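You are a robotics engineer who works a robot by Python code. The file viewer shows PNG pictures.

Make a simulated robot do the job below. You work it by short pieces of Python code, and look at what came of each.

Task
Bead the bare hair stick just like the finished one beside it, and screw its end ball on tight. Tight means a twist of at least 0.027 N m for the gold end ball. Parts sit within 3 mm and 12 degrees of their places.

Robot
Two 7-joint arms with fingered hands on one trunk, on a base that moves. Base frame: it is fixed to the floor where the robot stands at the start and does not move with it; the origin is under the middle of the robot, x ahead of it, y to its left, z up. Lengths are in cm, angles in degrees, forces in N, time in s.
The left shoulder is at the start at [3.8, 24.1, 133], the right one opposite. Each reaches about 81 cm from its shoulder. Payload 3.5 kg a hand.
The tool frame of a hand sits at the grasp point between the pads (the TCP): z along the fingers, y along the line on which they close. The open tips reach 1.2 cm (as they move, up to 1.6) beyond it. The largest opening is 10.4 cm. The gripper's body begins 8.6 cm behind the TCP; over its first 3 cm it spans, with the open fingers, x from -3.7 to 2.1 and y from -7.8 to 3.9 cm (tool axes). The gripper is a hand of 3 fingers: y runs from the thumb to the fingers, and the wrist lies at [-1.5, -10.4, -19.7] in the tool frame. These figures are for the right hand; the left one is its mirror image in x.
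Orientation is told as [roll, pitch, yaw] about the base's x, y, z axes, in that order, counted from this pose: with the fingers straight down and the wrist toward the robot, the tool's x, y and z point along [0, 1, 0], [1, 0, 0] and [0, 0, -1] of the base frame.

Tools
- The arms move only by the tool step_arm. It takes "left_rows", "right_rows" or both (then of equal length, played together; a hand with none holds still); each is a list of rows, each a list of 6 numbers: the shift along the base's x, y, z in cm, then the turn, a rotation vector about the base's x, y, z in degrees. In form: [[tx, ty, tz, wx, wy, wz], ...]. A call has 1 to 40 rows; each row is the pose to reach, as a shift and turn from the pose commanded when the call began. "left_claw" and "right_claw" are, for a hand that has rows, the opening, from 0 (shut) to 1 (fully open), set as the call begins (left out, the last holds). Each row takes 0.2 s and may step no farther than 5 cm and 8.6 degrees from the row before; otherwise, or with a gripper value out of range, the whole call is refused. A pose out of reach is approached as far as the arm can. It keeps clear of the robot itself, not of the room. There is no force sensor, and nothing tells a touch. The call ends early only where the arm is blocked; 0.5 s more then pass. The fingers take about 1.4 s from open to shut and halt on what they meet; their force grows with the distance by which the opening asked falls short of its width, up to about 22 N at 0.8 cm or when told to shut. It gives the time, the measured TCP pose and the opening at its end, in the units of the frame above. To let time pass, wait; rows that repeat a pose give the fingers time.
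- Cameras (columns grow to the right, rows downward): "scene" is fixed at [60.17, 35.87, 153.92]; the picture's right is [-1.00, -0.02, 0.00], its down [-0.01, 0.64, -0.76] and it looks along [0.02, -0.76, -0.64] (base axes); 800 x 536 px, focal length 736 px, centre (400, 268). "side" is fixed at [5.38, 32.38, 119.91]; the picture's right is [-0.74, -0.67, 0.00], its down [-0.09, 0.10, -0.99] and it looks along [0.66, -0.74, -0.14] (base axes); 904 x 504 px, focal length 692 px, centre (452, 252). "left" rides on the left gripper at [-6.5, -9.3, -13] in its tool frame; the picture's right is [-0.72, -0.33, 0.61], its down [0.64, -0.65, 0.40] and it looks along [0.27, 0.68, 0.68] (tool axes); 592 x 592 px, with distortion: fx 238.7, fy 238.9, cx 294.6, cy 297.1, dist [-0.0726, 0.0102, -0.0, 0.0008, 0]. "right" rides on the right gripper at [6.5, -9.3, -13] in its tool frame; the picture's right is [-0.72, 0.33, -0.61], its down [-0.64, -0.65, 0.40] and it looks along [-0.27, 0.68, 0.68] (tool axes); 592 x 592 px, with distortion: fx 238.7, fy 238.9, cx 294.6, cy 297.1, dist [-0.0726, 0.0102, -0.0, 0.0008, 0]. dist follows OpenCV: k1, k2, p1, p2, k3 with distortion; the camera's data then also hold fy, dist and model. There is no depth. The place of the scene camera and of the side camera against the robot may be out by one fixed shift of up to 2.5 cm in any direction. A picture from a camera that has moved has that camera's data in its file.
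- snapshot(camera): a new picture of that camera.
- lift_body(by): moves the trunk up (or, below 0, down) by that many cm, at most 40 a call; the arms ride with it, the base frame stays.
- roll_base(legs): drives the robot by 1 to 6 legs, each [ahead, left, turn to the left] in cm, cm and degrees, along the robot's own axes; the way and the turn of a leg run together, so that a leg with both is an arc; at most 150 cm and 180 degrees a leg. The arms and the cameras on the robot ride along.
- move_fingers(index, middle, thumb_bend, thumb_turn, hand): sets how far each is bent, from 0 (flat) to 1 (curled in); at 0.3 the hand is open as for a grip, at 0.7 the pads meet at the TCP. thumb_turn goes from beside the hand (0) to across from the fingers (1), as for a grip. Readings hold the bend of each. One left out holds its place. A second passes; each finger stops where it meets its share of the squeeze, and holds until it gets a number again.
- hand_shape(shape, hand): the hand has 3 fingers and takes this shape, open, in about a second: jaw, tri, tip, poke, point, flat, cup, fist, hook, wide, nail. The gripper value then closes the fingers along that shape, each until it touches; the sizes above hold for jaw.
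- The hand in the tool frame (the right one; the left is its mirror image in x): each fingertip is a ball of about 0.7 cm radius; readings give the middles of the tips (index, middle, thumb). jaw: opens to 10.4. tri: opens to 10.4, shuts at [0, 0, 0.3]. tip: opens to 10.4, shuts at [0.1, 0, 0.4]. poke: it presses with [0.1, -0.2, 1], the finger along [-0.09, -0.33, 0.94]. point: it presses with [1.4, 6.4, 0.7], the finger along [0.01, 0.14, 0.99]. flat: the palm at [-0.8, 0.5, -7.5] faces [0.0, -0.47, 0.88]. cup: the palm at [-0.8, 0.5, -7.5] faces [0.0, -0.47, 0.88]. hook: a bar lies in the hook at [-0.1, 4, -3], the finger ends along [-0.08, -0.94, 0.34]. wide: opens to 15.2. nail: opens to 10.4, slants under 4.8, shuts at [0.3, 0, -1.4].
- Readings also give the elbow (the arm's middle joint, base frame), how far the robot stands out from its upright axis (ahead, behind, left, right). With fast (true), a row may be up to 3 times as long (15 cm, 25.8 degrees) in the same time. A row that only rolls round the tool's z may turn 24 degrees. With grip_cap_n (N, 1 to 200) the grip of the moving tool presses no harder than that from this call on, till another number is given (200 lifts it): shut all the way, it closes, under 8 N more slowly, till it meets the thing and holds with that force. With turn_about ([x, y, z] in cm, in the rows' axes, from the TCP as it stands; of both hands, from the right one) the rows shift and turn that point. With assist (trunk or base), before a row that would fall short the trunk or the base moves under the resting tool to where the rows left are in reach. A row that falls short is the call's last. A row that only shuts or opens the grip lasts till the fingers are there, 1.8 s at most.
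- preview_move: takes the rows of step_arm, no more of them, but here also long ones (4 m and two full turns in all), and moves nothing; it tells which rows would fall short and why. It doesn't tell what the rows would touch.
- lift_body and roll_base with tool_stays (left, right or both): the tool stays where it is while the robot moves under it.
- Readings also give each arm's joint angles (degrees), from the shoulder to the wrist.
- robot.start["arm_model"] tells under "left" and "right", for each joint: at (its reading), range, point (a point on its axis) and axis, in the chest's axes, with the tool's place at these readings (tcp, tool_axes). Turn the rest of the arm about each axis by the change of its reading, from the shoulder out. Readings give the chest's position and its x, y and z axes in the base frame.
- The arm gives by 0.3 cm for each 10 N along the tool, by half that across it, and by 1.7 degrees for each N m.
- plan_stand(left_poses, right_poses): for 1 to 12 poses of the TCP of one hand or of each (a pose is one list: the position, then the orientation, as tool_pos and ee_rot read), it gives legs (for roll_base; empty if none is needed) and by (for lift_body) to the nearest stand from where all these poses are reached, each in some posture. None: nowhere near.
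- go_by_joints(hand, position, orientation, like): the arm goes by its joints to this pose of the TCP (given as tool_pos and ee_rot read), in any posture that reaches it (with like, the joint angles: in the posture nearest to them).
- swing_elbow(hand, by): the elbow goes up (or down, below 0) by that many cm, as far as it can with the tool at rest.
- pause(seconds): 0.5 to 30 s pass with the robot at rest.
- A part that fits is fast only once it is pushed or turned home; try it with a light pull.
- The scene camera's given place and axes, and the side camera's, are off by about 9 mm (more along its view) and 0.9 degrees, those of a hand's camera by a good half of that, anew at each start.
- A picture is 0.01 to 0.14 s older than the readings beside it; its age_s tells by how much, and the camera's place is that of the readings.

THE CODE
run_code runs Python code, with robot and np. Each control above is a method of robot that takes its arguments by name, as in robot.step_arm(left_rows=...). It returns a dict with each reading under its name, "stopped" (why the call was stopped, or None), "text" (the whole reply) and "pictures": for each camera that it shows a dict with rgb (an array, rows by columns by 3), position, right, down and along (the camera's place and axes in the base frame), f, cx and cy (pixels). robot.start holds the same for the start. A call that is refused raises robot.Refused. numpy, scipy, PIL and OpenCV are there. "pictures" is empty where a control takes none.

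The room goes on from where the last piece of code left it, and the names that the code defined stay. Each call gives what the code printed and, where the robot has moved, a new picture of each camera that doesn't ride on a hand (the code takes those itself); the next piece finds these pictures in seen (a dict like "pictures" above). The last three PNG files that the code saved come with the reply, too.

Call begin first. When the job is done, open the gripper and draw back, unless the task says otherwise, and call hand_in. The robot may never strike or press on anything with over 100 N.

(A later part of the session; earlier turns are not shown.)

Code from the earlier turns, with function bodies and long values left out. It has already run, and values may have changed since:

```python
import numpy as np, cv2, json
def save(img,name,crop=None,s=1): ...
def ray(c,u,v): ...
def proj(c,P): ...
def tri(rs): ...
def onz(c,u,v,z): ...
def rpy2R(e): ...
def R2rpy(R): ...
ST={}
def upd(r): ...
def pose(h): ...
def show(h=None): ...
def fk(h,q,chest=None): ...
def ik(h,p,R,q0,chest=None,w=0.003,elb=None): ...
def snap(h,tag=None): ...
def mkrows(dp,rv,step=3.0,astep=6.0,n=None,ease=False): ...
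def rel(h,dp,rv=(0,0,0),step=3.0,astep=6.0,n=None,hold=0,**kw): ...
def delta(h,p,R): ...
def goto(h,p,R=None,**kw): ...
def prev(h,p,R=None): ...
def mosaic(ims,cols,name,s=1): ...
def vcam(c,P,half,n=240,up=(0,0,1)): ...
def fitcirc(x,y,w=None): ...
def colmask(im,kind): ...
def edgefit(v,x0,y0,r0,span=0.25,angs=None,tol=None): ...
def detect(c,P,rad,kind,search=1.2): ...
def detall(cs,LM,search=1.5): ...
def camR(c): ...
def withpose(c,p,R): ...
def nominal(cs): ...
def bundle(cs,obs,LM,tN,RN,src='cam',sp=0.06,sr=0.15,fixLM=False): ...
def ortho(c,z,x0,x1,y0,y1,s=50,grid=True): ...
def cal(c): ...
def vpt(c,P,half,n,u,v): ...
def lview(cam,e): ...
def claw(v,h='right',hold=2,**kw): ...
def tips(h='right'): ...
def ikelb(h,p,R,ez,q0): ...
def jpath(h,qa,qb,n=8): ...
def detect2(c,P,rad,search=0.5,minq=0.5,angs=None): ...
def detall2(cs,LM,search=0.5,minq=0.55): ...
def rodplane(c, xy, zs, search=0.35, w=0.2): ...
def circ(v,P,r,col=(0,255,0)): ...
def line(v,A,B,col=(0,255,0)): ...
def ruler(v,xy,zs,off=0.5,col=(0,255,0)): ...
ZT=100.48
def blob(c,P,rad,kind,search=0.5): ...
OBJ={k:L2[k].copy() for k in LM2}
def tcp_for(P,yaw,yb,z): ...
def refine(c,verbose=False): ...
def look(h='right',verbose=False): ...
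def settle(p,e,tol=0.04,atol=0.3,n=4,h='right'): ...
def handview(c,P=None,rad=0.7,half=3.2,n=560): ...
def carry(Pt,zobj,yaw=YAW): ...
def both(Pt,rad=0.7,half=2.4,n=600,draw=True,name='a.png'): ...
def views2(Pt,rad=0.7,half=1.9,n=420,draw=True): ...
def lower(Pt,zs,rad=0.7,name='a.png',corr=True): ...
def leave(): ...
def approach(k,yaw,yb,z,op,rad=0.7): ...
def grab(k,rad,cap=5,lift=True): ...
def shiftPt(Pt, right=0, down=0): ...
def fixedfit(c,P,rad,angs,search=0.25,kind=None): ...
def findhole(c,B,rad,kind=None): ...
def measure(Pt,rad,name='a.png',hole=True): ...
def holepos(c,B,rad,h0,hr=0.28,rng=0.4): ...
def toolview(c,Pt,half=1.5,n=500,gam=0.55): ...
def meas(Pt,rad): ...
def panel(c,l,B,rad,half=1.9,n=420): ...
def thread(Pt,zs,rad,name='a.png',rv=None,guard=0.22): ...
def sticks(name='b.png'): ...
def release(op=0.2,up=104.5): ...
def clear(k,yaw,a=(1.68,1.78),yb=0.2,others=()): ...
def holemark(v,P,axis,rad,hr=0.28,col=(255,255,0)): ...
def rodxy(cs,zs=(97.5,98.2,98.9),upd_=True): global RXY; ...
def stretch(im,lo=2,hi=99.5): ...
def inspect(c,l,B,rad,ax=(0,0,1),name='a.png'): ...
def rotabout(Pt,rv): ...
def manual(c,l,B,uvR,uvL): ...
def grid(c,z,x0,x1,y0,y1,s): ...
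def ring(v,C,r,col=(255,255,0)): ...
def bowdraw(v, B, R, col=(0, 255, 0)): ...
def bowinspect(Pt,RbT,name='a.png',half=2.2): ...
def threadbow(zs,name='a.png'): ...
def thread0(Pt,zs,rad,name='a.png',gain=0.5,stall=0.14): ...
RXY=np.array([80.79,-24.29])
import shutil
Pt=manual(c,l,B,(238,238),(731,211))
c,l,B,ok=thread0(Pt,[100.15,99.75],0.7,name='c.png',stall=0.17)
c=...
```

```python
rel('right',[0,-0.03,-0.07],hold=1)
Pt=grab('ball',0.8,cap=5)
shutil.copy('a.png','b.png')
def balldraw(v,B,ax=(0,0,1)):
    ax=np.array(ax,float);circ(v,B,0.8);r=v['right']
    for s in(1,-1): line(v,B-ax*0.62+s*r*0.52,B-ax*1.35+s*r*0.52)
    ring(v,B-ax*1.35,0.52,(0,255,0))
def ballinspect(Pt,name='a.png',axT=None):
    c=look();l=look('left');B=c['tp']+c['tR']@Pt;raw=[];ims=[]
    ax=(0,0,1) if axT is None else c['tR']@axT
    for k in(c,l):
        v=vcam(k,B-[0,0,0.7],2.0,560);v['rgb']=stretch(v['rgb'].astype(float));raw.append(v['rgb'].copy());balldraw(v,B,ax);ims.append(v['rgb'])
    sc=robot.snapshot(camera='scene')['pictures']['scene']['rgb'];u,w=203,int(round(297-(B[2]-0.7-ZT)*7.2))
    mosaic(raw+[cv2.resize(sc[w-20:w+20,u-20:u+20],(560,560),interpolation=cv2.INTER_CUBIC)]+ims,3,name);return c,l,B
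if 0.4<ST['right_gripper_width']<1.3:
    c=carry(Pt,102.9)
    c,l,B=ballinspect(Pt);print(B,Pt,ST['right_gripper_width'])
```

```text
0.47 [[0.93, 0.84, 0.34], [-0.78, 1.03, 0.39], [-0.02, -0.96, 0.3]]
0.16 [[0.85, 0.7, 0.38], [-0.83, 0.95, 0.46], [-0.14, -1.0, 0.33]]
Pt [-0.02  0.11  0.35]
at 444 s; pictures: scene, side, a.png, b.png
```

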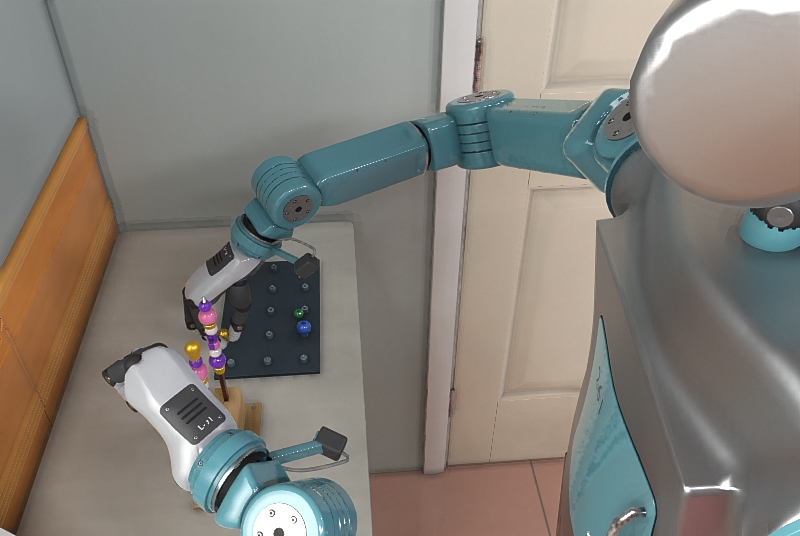

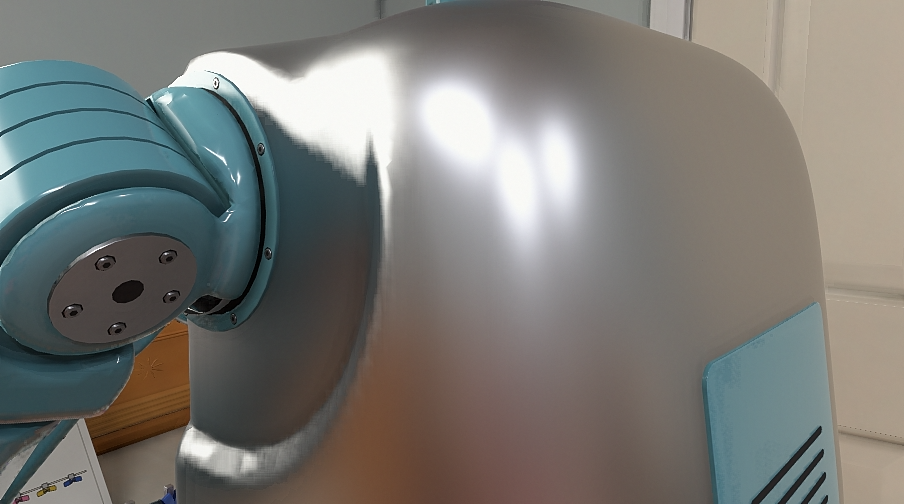

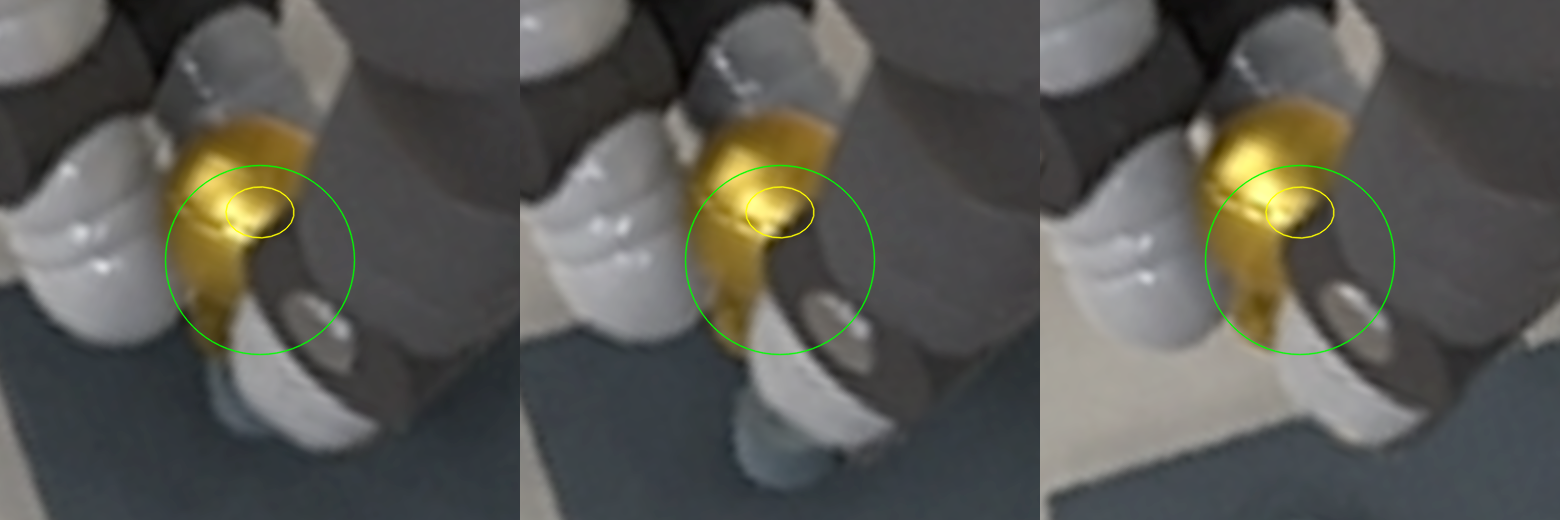

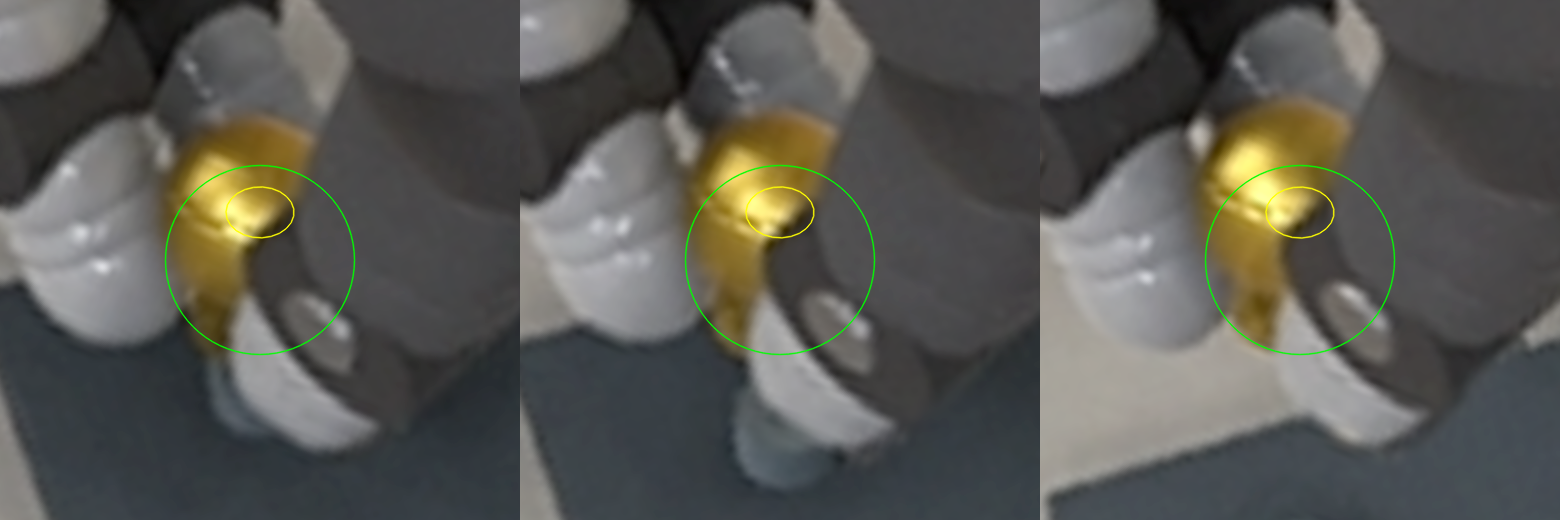

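```python
Pt=np.array([0.0,0.2,-0.45])
c=carry(Pt,103.0)
c,l,B=ballinspect(Pt);print(B,Pt,ST['right_gripper_width'],ST['right_fingertips'])
```

```text
settled 2 err [-0.04 -0.03  0.06] [ 0.03 -0.01  0.28] 5
[ 80.81 -24.32 102.94] [ 0.    0.2  -0.45] 0.48 [[0.87, 0.87, 0.26], [-0.94, 0.78, 0.3], [0.02, -0.95, 0.34]]
at 451 s; pictures: scene, side, a.png
```

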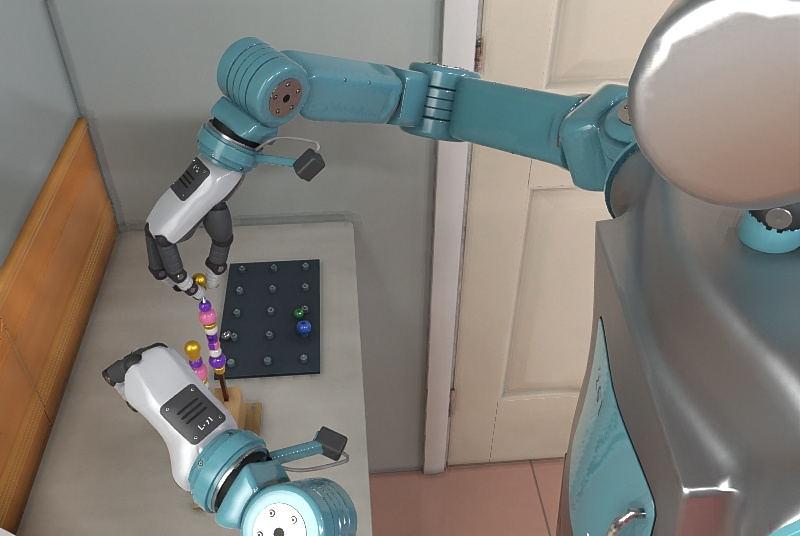

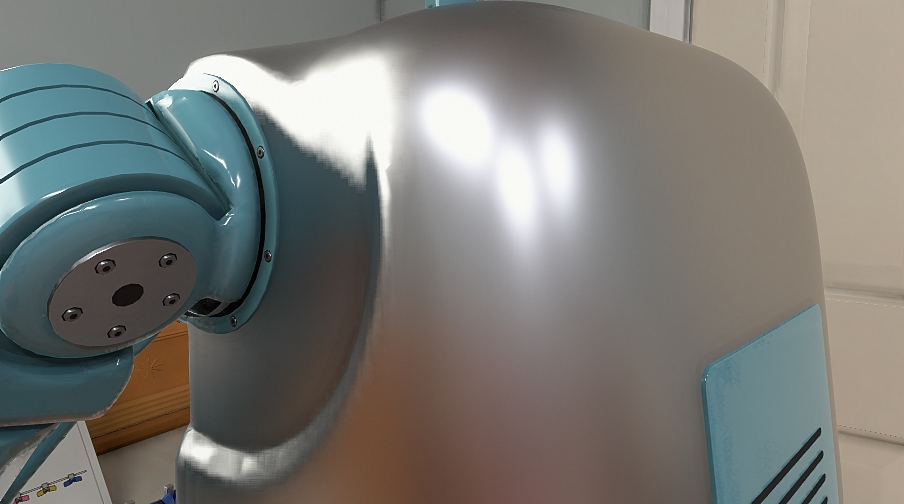

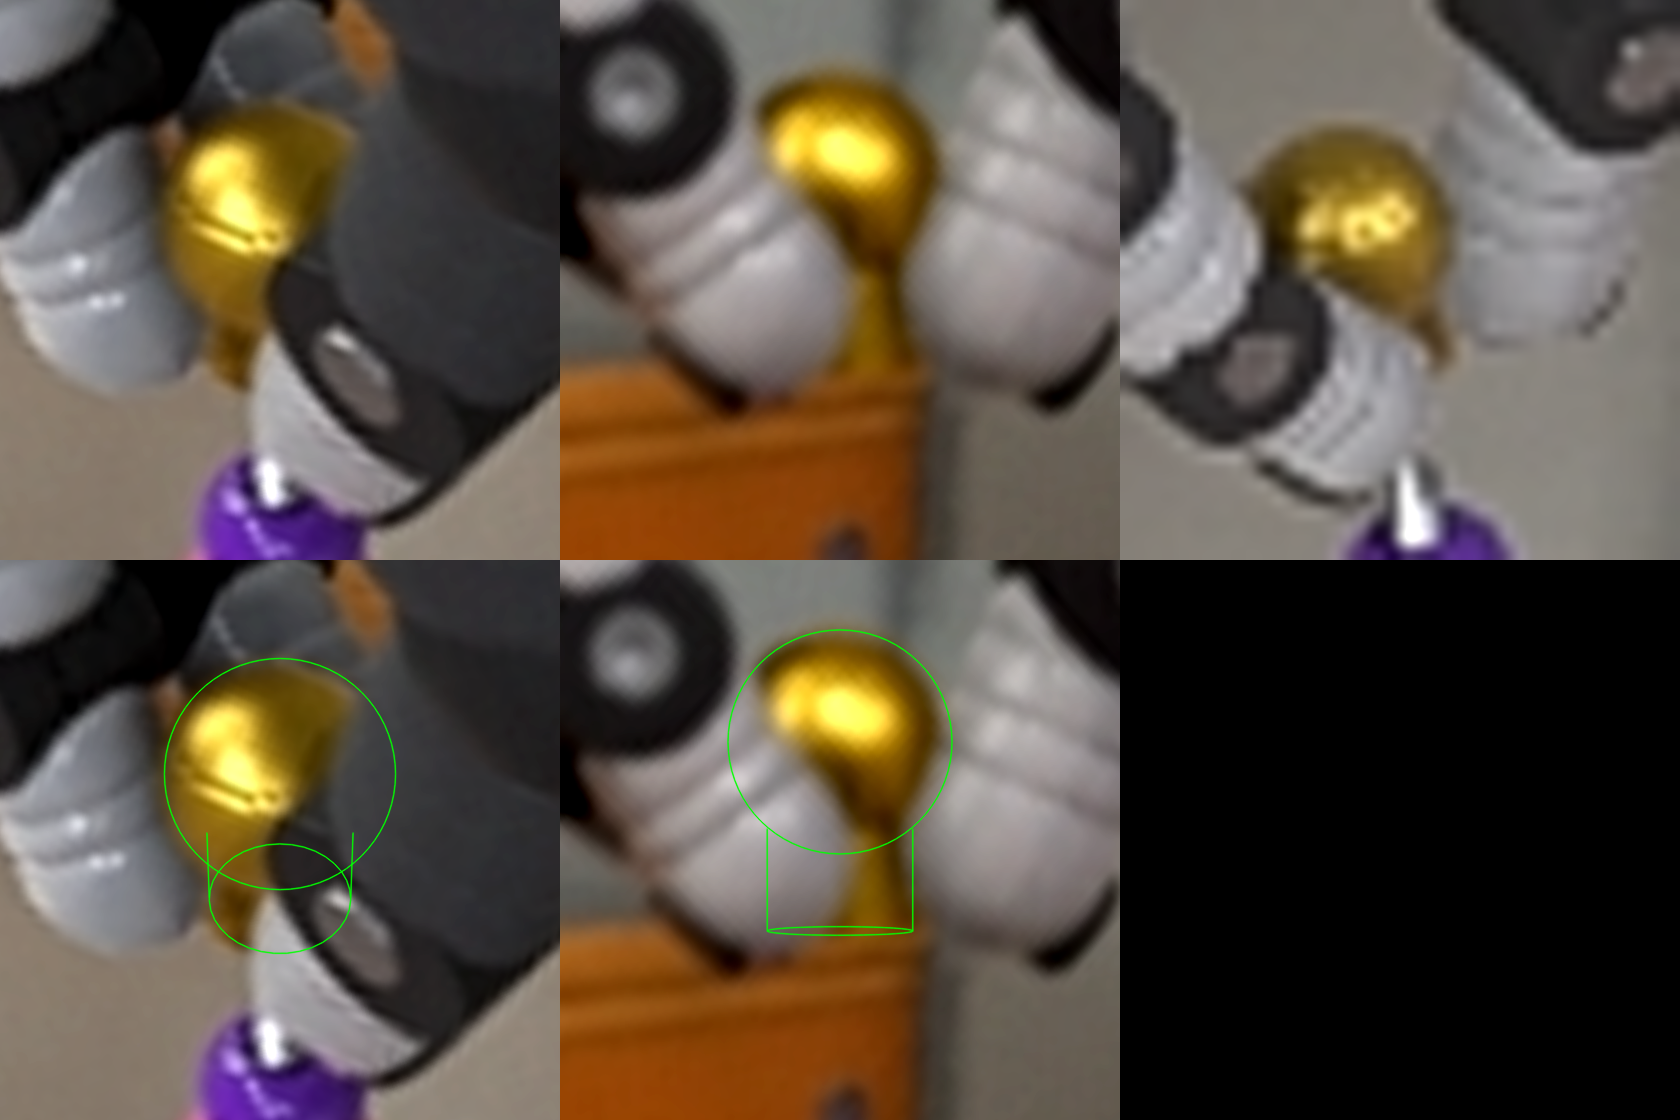

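```python
def ballfit(c,l,P,s=0.2):
    r1=fixedfit(c,P,0.8,np.r_[np.arange(150,310,4)],s);r2=fixedfit(l,P,0.8,np.r_[np.arange(228,335,4)],s)
    return tri([r1,r2])
Bf,e=ballfit(c,l,B);print(Bf,e,c['tR'].T@(Bf-c['tp']))
# rod tip, lateral offsets
for k in(c,l):
    r,o=rodplane(k,RXY,[100.1],search=0.16,w=0.18);print(r,o)
d=detect2(c,np.r_[RXY,97.76],1.0,0.25,0.3);d2=detect2(l,np.r_[RXY,97.76],1.0,0.25,0.3)
if d and d2: print('Pink on rod',tri([ray(c,*d['uv']),ray(l,*d2['uv'])]))
ims=[]
for k in(c,l):
    v=vcam(k,np.r_[RXY,100.2],1.2,500);line(v,np.r_[RXY,100.6],np.r_[RXY,101.5]);line(v,np.r_[RXY,99.6],np.r_[RXY,98.5]);ruler(v,RXY,[99.9,100.1,100.3,100.5],0.4);ims.append(v['rgb'])
mosaic(ims,2,'a.png')
for y in(110,90,-30,-45): prev('right',ST['right_tool_pos'],[0,0,y])
```

```text
[ 80.85 -24.36 102.87] [0.06, 0.06] [-0.05  0.2  -0.38]
[-0.01 -1.  ] [[-0.16  0.17]]
[-0.81 -0.58] [[-0.03  0.17]]
Pink on rod (array([ 80.8 , -24.3 ,  97.59]), [0.01, 0.01])
every row is in reach
right fingertips at the last pose, as now bent (base frame): [[79.6, -24.0, 102.2], [81.2, -23.4, 102.2], [81.0, -25.4, 102.2]]
every row is in reach
right fingertips at the last pose, as now bent (base frame): [[79.8, -23.7, 102.2], [81.5, -23.6, 102.2], [80.6, -25.5, 102.2]]
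every row is in reach
right fingertips at the last pose, as now bent (base frame): [[81.7, -24.2, 102.2], [80.9, -25.6, 102.2], [79.8, -24.0, 102.2]]
every row is in reach
right fingertips at the last pose, as now bent (base frame): [[81.8, -24.4, 102.2], [80.6, -25.7, 102.2], [79.9, -23.7, 102.2]]
at 451 s; pictures: scene, side, a.png
```

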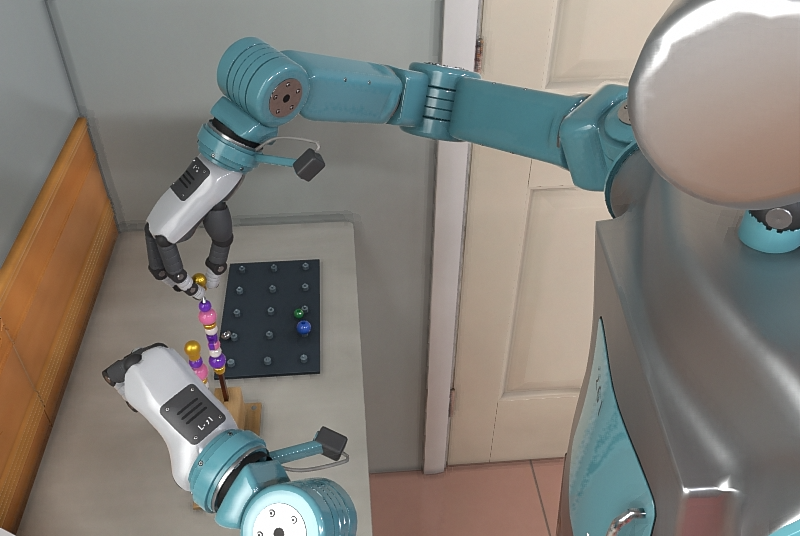

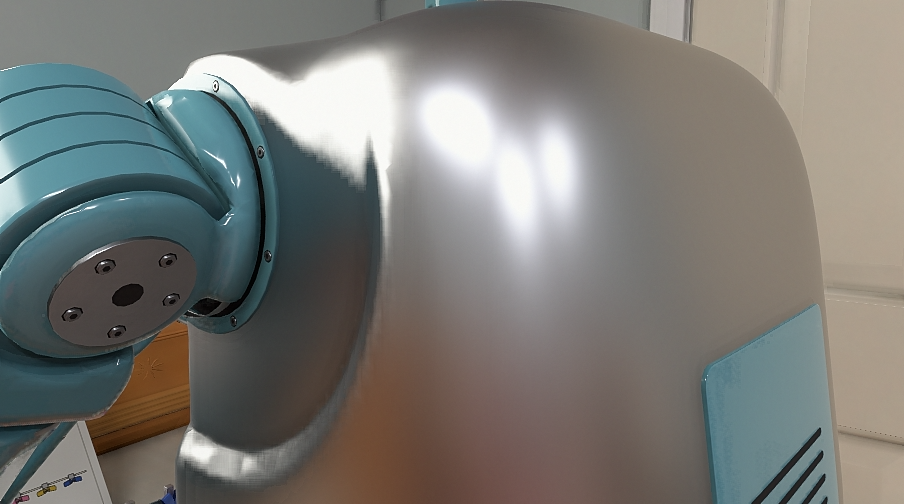

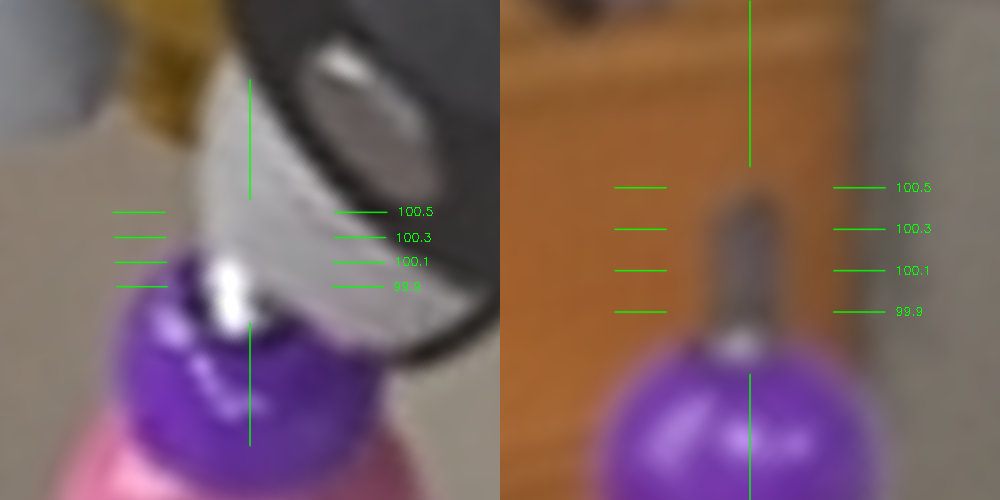

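```python
RXY=np.array([80.79,-24.33]);Pt=np.array([0.0,0.19,-0.43])
def ballpanel(c,l,B,half=1.9,n=420):
    ims=[]
    for k in(c,l):
        v=vcam(k,np.r_[RXY,101.0],half,n);v['rgb']=stretch((v['rgb']/255.)**0.8*255);balldraw(v,B)
        if k is l: ruler(v,RXY,[99.9,100.5],1.0,(0,255,255))
        ims.append(v['rgb'])
    return ims
def ballsteps(zs,name='a.png',stall=0.16):
    top=[];bot=[];c=look();B=c['tp']+c['tR']@Pt
    for z in zs:
        d=np.r_[RXY,z]-B
        if np.linalg.norm(d[:2])<0.14: d[:2]*=0.5
        rel('right',d,step=0.15,hold=1)
        c=look();l=look('left');B=c['tp']+c['tR']@Pt;Bf,e=ballfit(c,l,B)
        ims=ballpanel(c,l,B);top.append(ims[0]);bot.append(ims[1])
        print(z,'nom',B,'fit',Bf,e,'w',ST['right_gripper_width'],ST['right_fingertips'])
        if B[2]-z>stall: print('STALL');break
    mosaic(top+bot,len(top),name);return c,l,B
c,l,B=ballsteps([102.25,102.0,101.8,101.62])
```

```text
102.25 nom [ 80.83 -24.38 102.26] fit [ 80.94 -24.48 102.08] [0.03, 0.03] w 0.45 [[0.8, 0.8, 0.38], [-0.91, 0.85, 0.43], [-0.16, -0.88, 0.33]]
102.0 nom [ 80.86 -24.26 102.02] fit [ 80.93 -24.32 101.99] [0.06, 0.06] w 0.45 [[0.8, 0.8, 0.38], [-0.91, 0.85, 0.43], [-0.16, -0.88, 0.33]]
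101.8 nom [ 80.84 -24.37 101.81] fit [ 80.92 -24.43 101.76] [0.05, 0.05] w 0.45 [[0.8, 0.8, 0.38], [-0.91, 0.85, 0.43], [-0.16, -0.88, 0.33]]
101.62 nom [ 80.8  -24.28 101.54] fit [ 81.06 -24.36 101.32] [0.0, 0.0] w 0.36 [[0.83, 0.66, 0.25], [-0.87, 0.81, 0.37], [-0.09, -0.73, 0.19]]
at 455 s; pictures: scene, side, a.png
```

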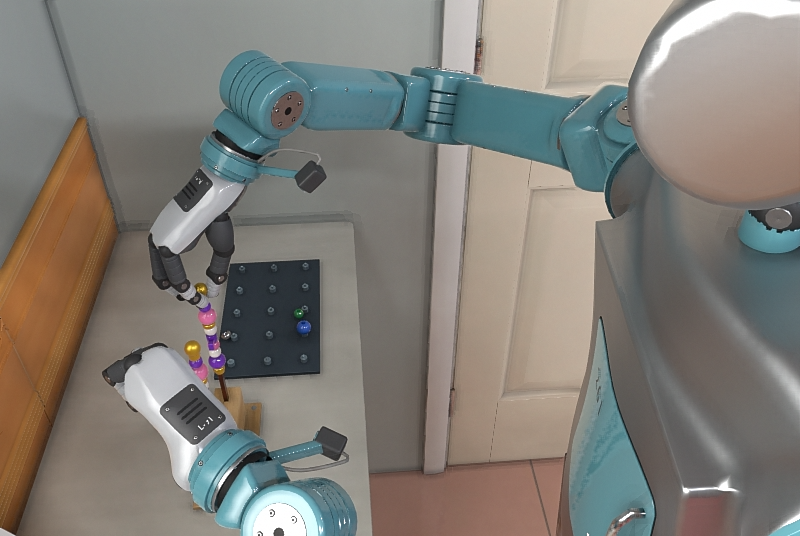

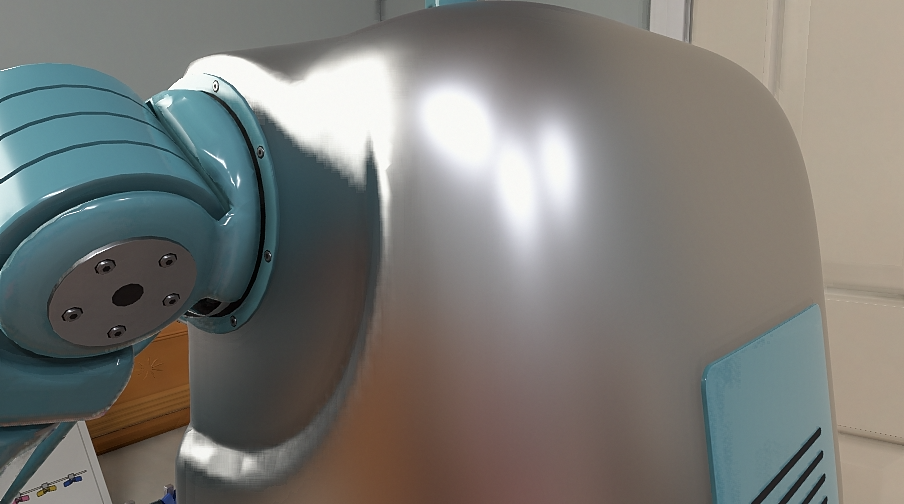

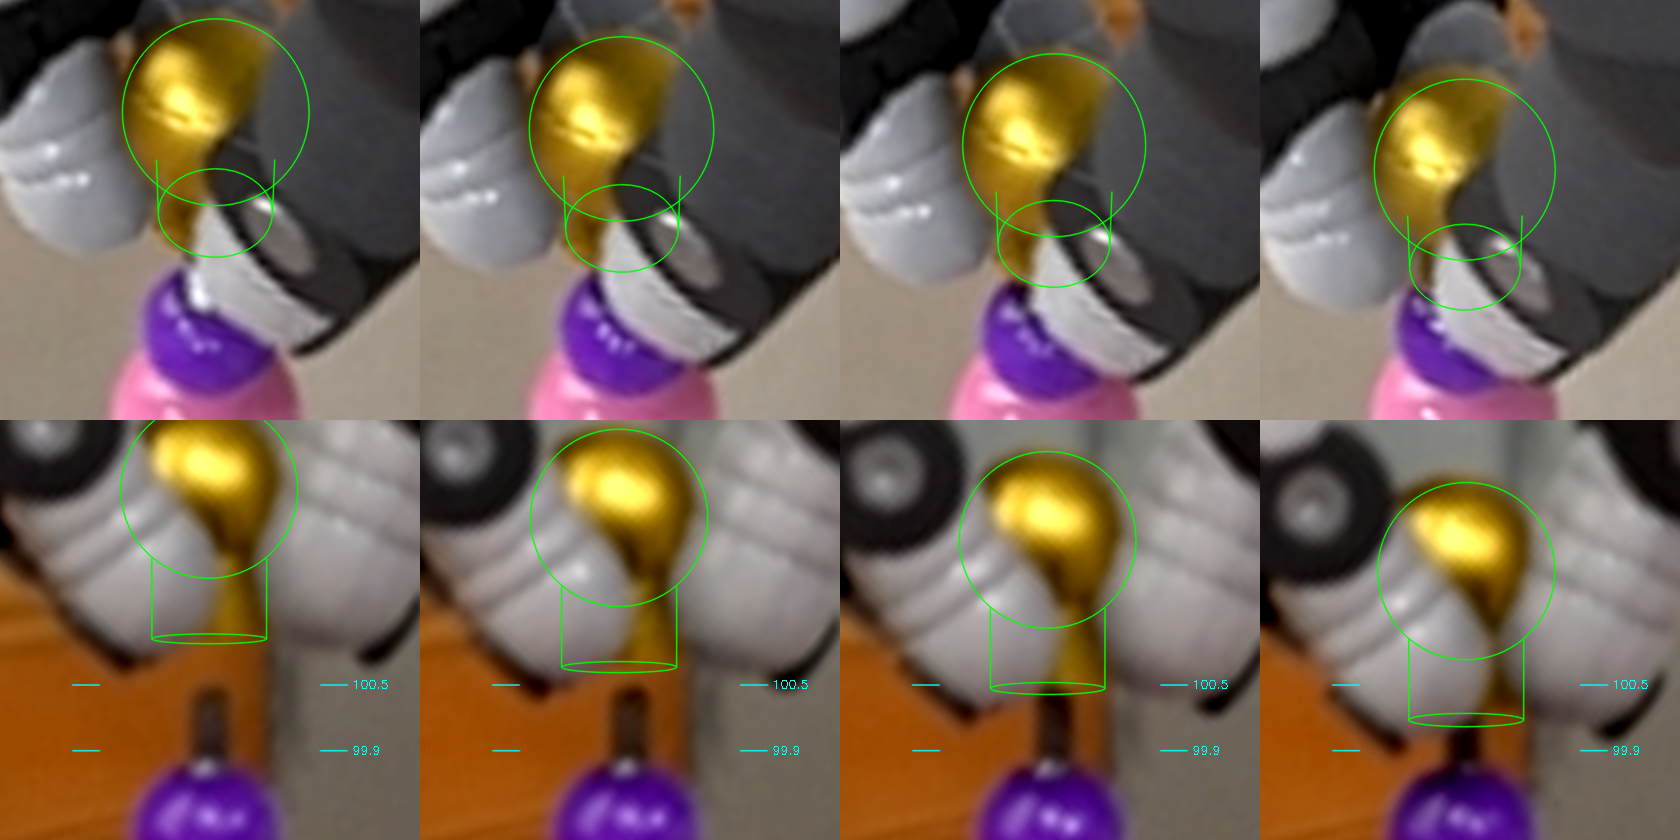

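```python
def ballzoom(name='a.png',B=None):
    c=look();l=look('left');raw=[];ims=[]
    for k in(c,l):
        v=vcam(k,np.r_[RXY,101.0],1.9,560);v['rgb']=stretch((v['rgb']/255.)**0.7*255);raw.append(v['rgb'].copy())
        if B is not None: balldraw(v,B)
        if k is l: ruler(v,RXY,[99.9,100.1,100.3,100.5,102.0,102.2,102.4],1.0,(0,255,255))
        ims.append(v['rgb'])
    sc=robot.snapshot(camera='scene')['pictures']['scene']['rgb'];u,w=203,294
    mosaic(raw+[cv2.resize(sc[w-20:w+20,u-20:u+20],(560,560),interpolation=cv2.INTER_CUBIC)]+ims,3,name);return c,l
c,l=ballzoom(B=np.r_[RXY,101.65]);print(c['tp'],R2rpy(c['tR']),ST['right_fingertips'])
```

```text
[ 80.64 -24.39 101.11] [-0.05  0.14 34.68] [[0.83, 0.66, 0.25], [-0.87, 0.81, 0.37], [-0.09, -0.73, 0.19]]
at 455 s; pictures: a.png
```

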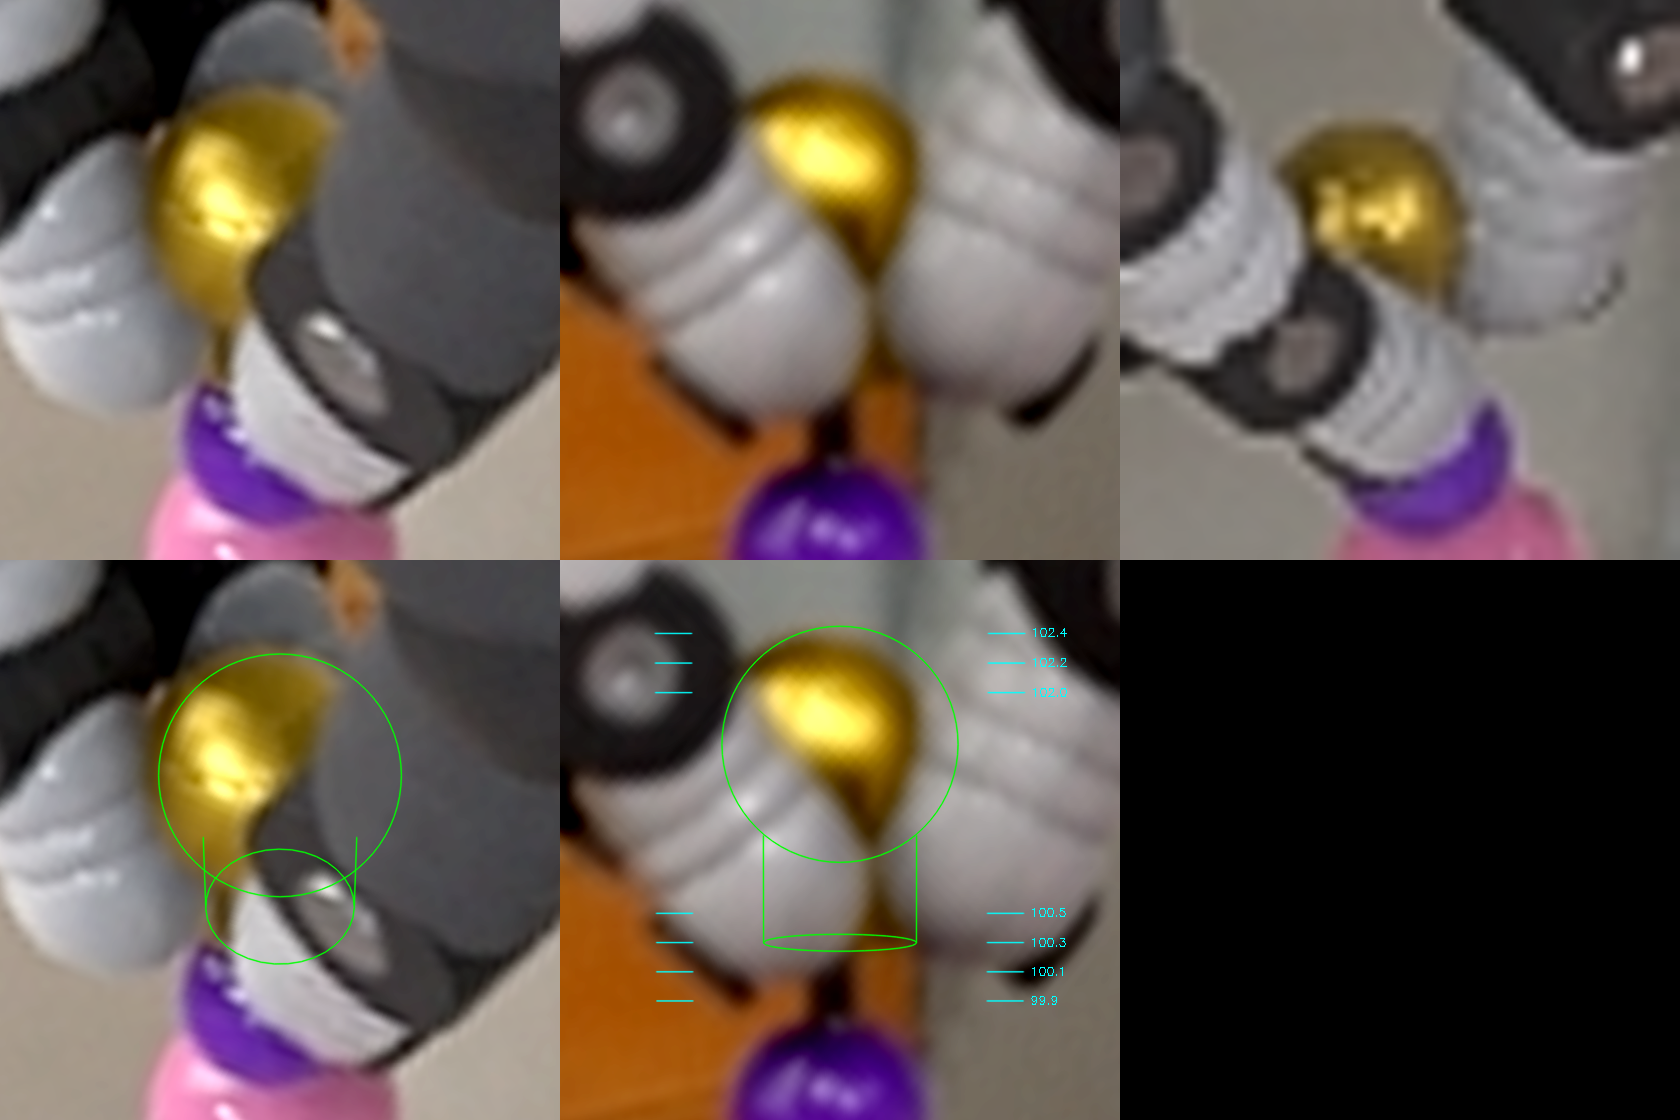

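```python
def twist(deg,dz=0.0,per=5.0,axis=None,dxy=(0,0),**kw):
    c=look();piv=(c['tR']@np.array([Pt[0],Pt[1],0.0])) if axis is None else np.r_[np.array(axis)-c['tp'][:2],0]
    n=int(np.ceil(abs(deg)/per));rows=[[dxy[0]*(i+1)/n,dxy[1]*(i+1)/n,dz*(i+1)/n,0,0,deg*(i+1)/n] for i in range(n)]
    rows=[[float(x) for x in r] for r in rows];rows.append(rows[-1])
    r=upd(robot.step_arm(right_rows=rows,turn_about=[float(x) for x in piv],**kw))
    if r['stopped'] or 'short' in r['text'] or 'out of reach' in r['text']: print('NOTE',r['stopped'],[x for x in r['text'].split('\n') if 'reach' in x or 'short' in x])
    return r
Pt=np.array([0.0,0.2,-0.5])
twist(-35);c=look();print(c['tp']+c['tR']@Pt,R2rpy(c['tR']),ST['right_fingertips'])
twist(-35);show('right')
c,l=ballzoom(B=np.r_[RXY,101.6]);print(c['tp']+c['tR']@Pt,R2rpy(c['tR']),ST['right_fingertips'])
```

```text
[ 80.74 -24.3  101.65] [0.09 0.1  0.08] [[0.84, 0.64, 0.26], [-0.89, 0.62, 0.31], [0.09, -0.57, 0.17]]
right [80.59, -24.38, 101.13] [0.0, 0.4, -35.4] w 0.15 elb [60.37, -44.11, 114.03] q [89.6, 37.5, -71.4, 110.4, 49.7, -111.8, 94.6]
[ 80.64 -24.4  101.61] [  0.04   0.42 -35.37] [[0.84, 0.64, 0.26], [-0.89, 0.62, 0.31], [0.09, -0.57, 0.17]]
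at 459 s; pictures: scene, side, a.png
```

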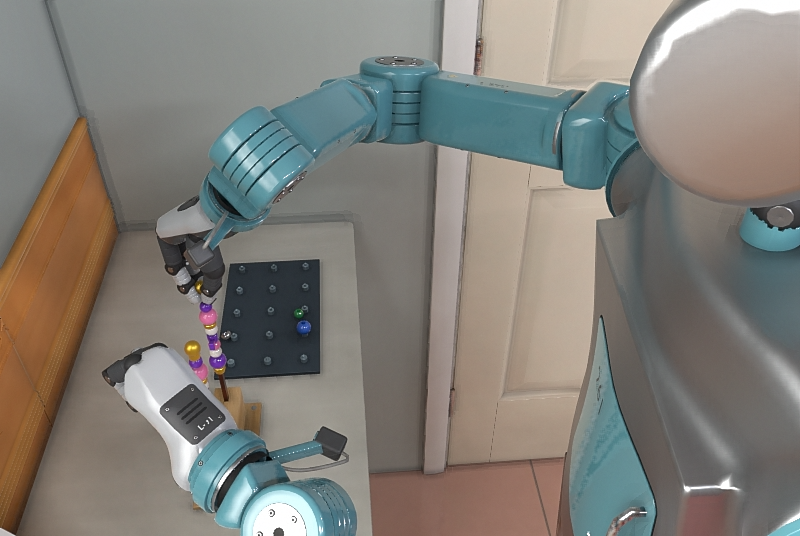

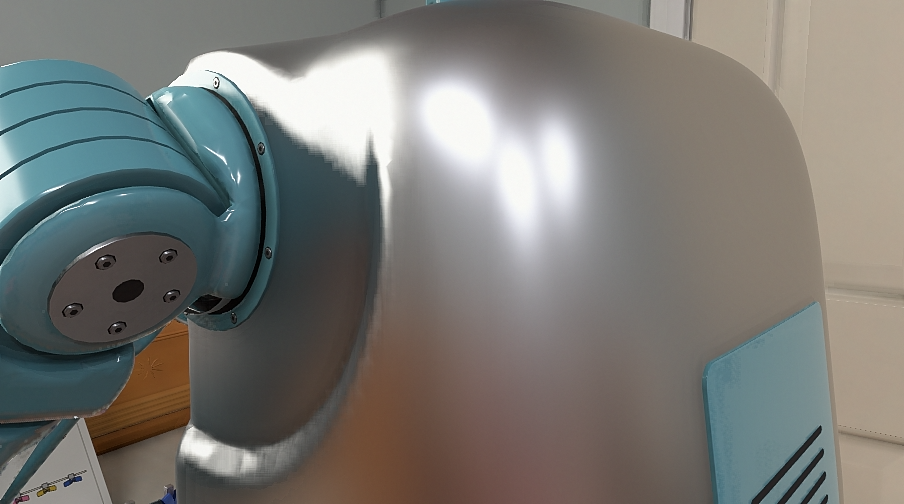

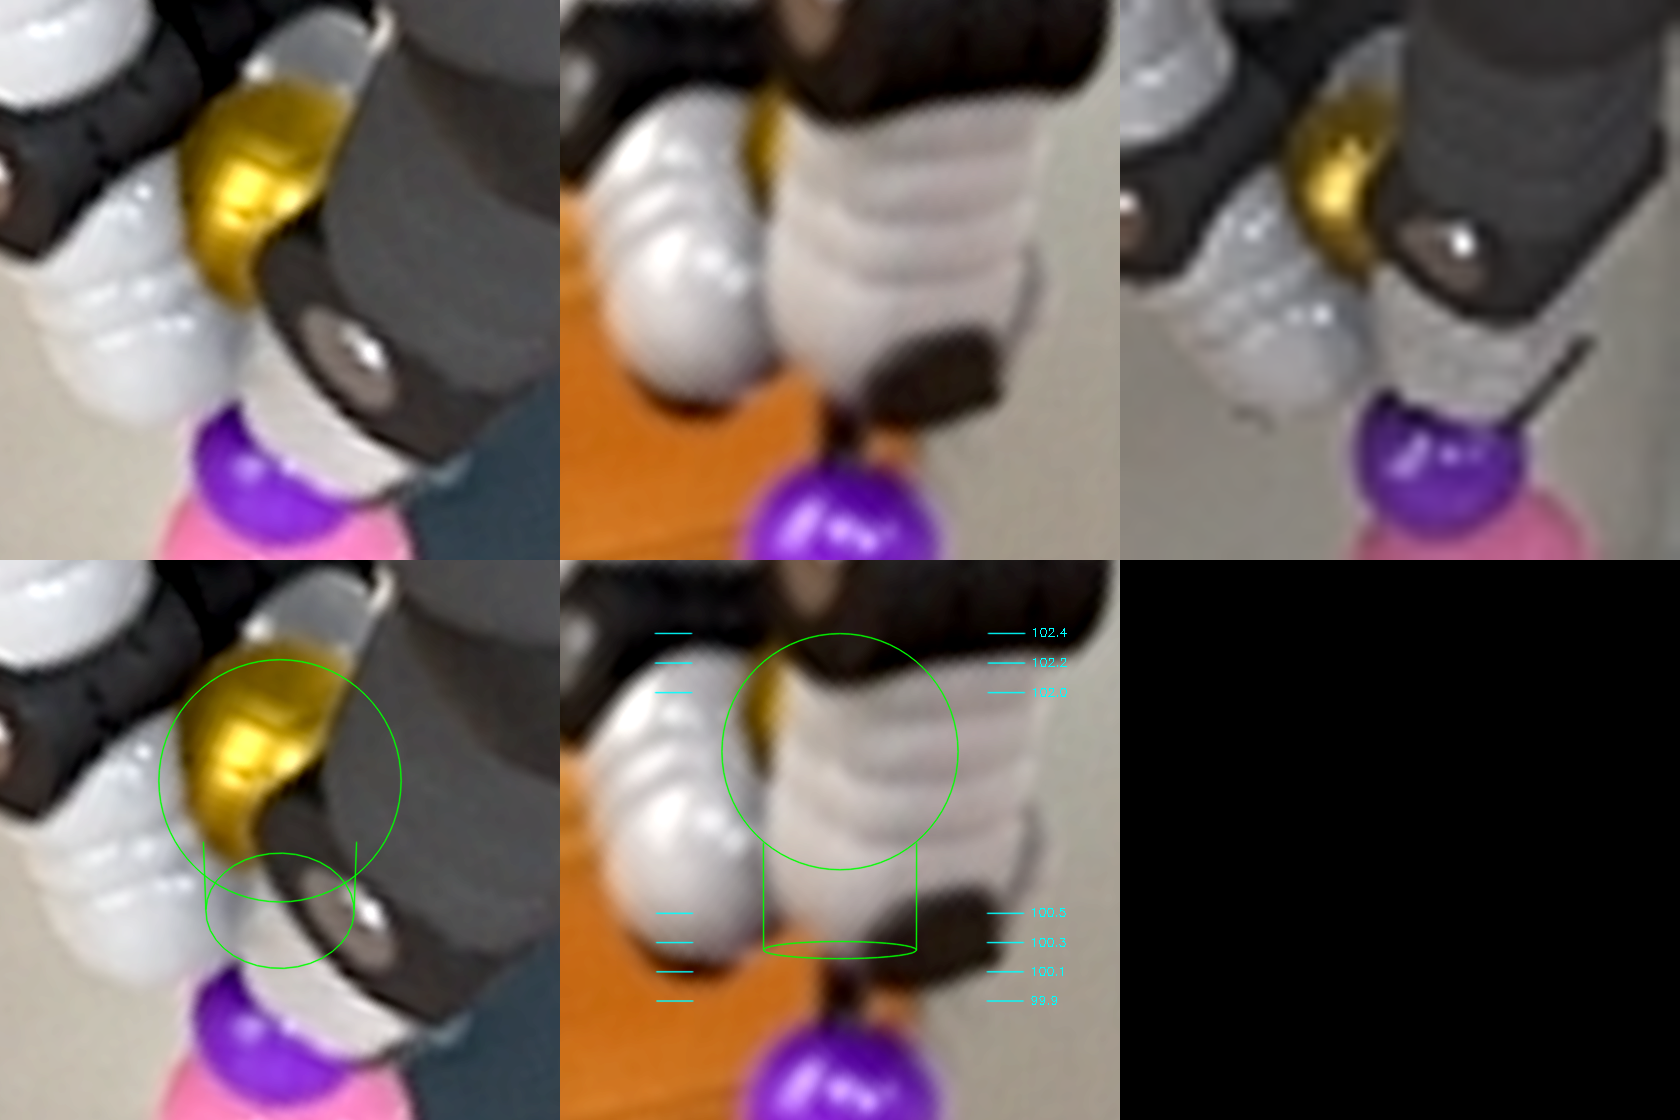

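```python
def stackz(l):
    out=[]
    for z,r in((97.6,1.0),(99.15,0.7)):
        o,d=fixedfit(l,np.r_[RXY,z+0.15],r,np.r_[np.arange(-50,51,4),np.arange(130,231,4)],0.45)
        t=np.linalg.norm(RXY-o[:2])/np.linalg.norm(d[:2]);out.append((o+d*t)[2])
    return np.round(out,3)
print(stackz(l));a0=toolview(c,Pt,1.8,460,0.7)['rgb']
rel('right',[0,0,0.45],step=0.15,hold=1)
c,l=ballzoom(B=np.r_[RXY,102.2]);print(stackz(l),c['tp'],ST['right_fingertips'])
mosaic([a0,toolview(c,Pt,1.8,460,0.7)['rgb']],2,'b.png')
```

```text
[97.61 99.1 ]
[97.59 99.08] [ 80.46 -24.19 101.69] [[0.84, 0.64, 0.26], [-0.89, 0.62, 0.31], [0.09, -0.57, 0.17]]
at 460 s; pictures: scene, side, a.png, b.png
```

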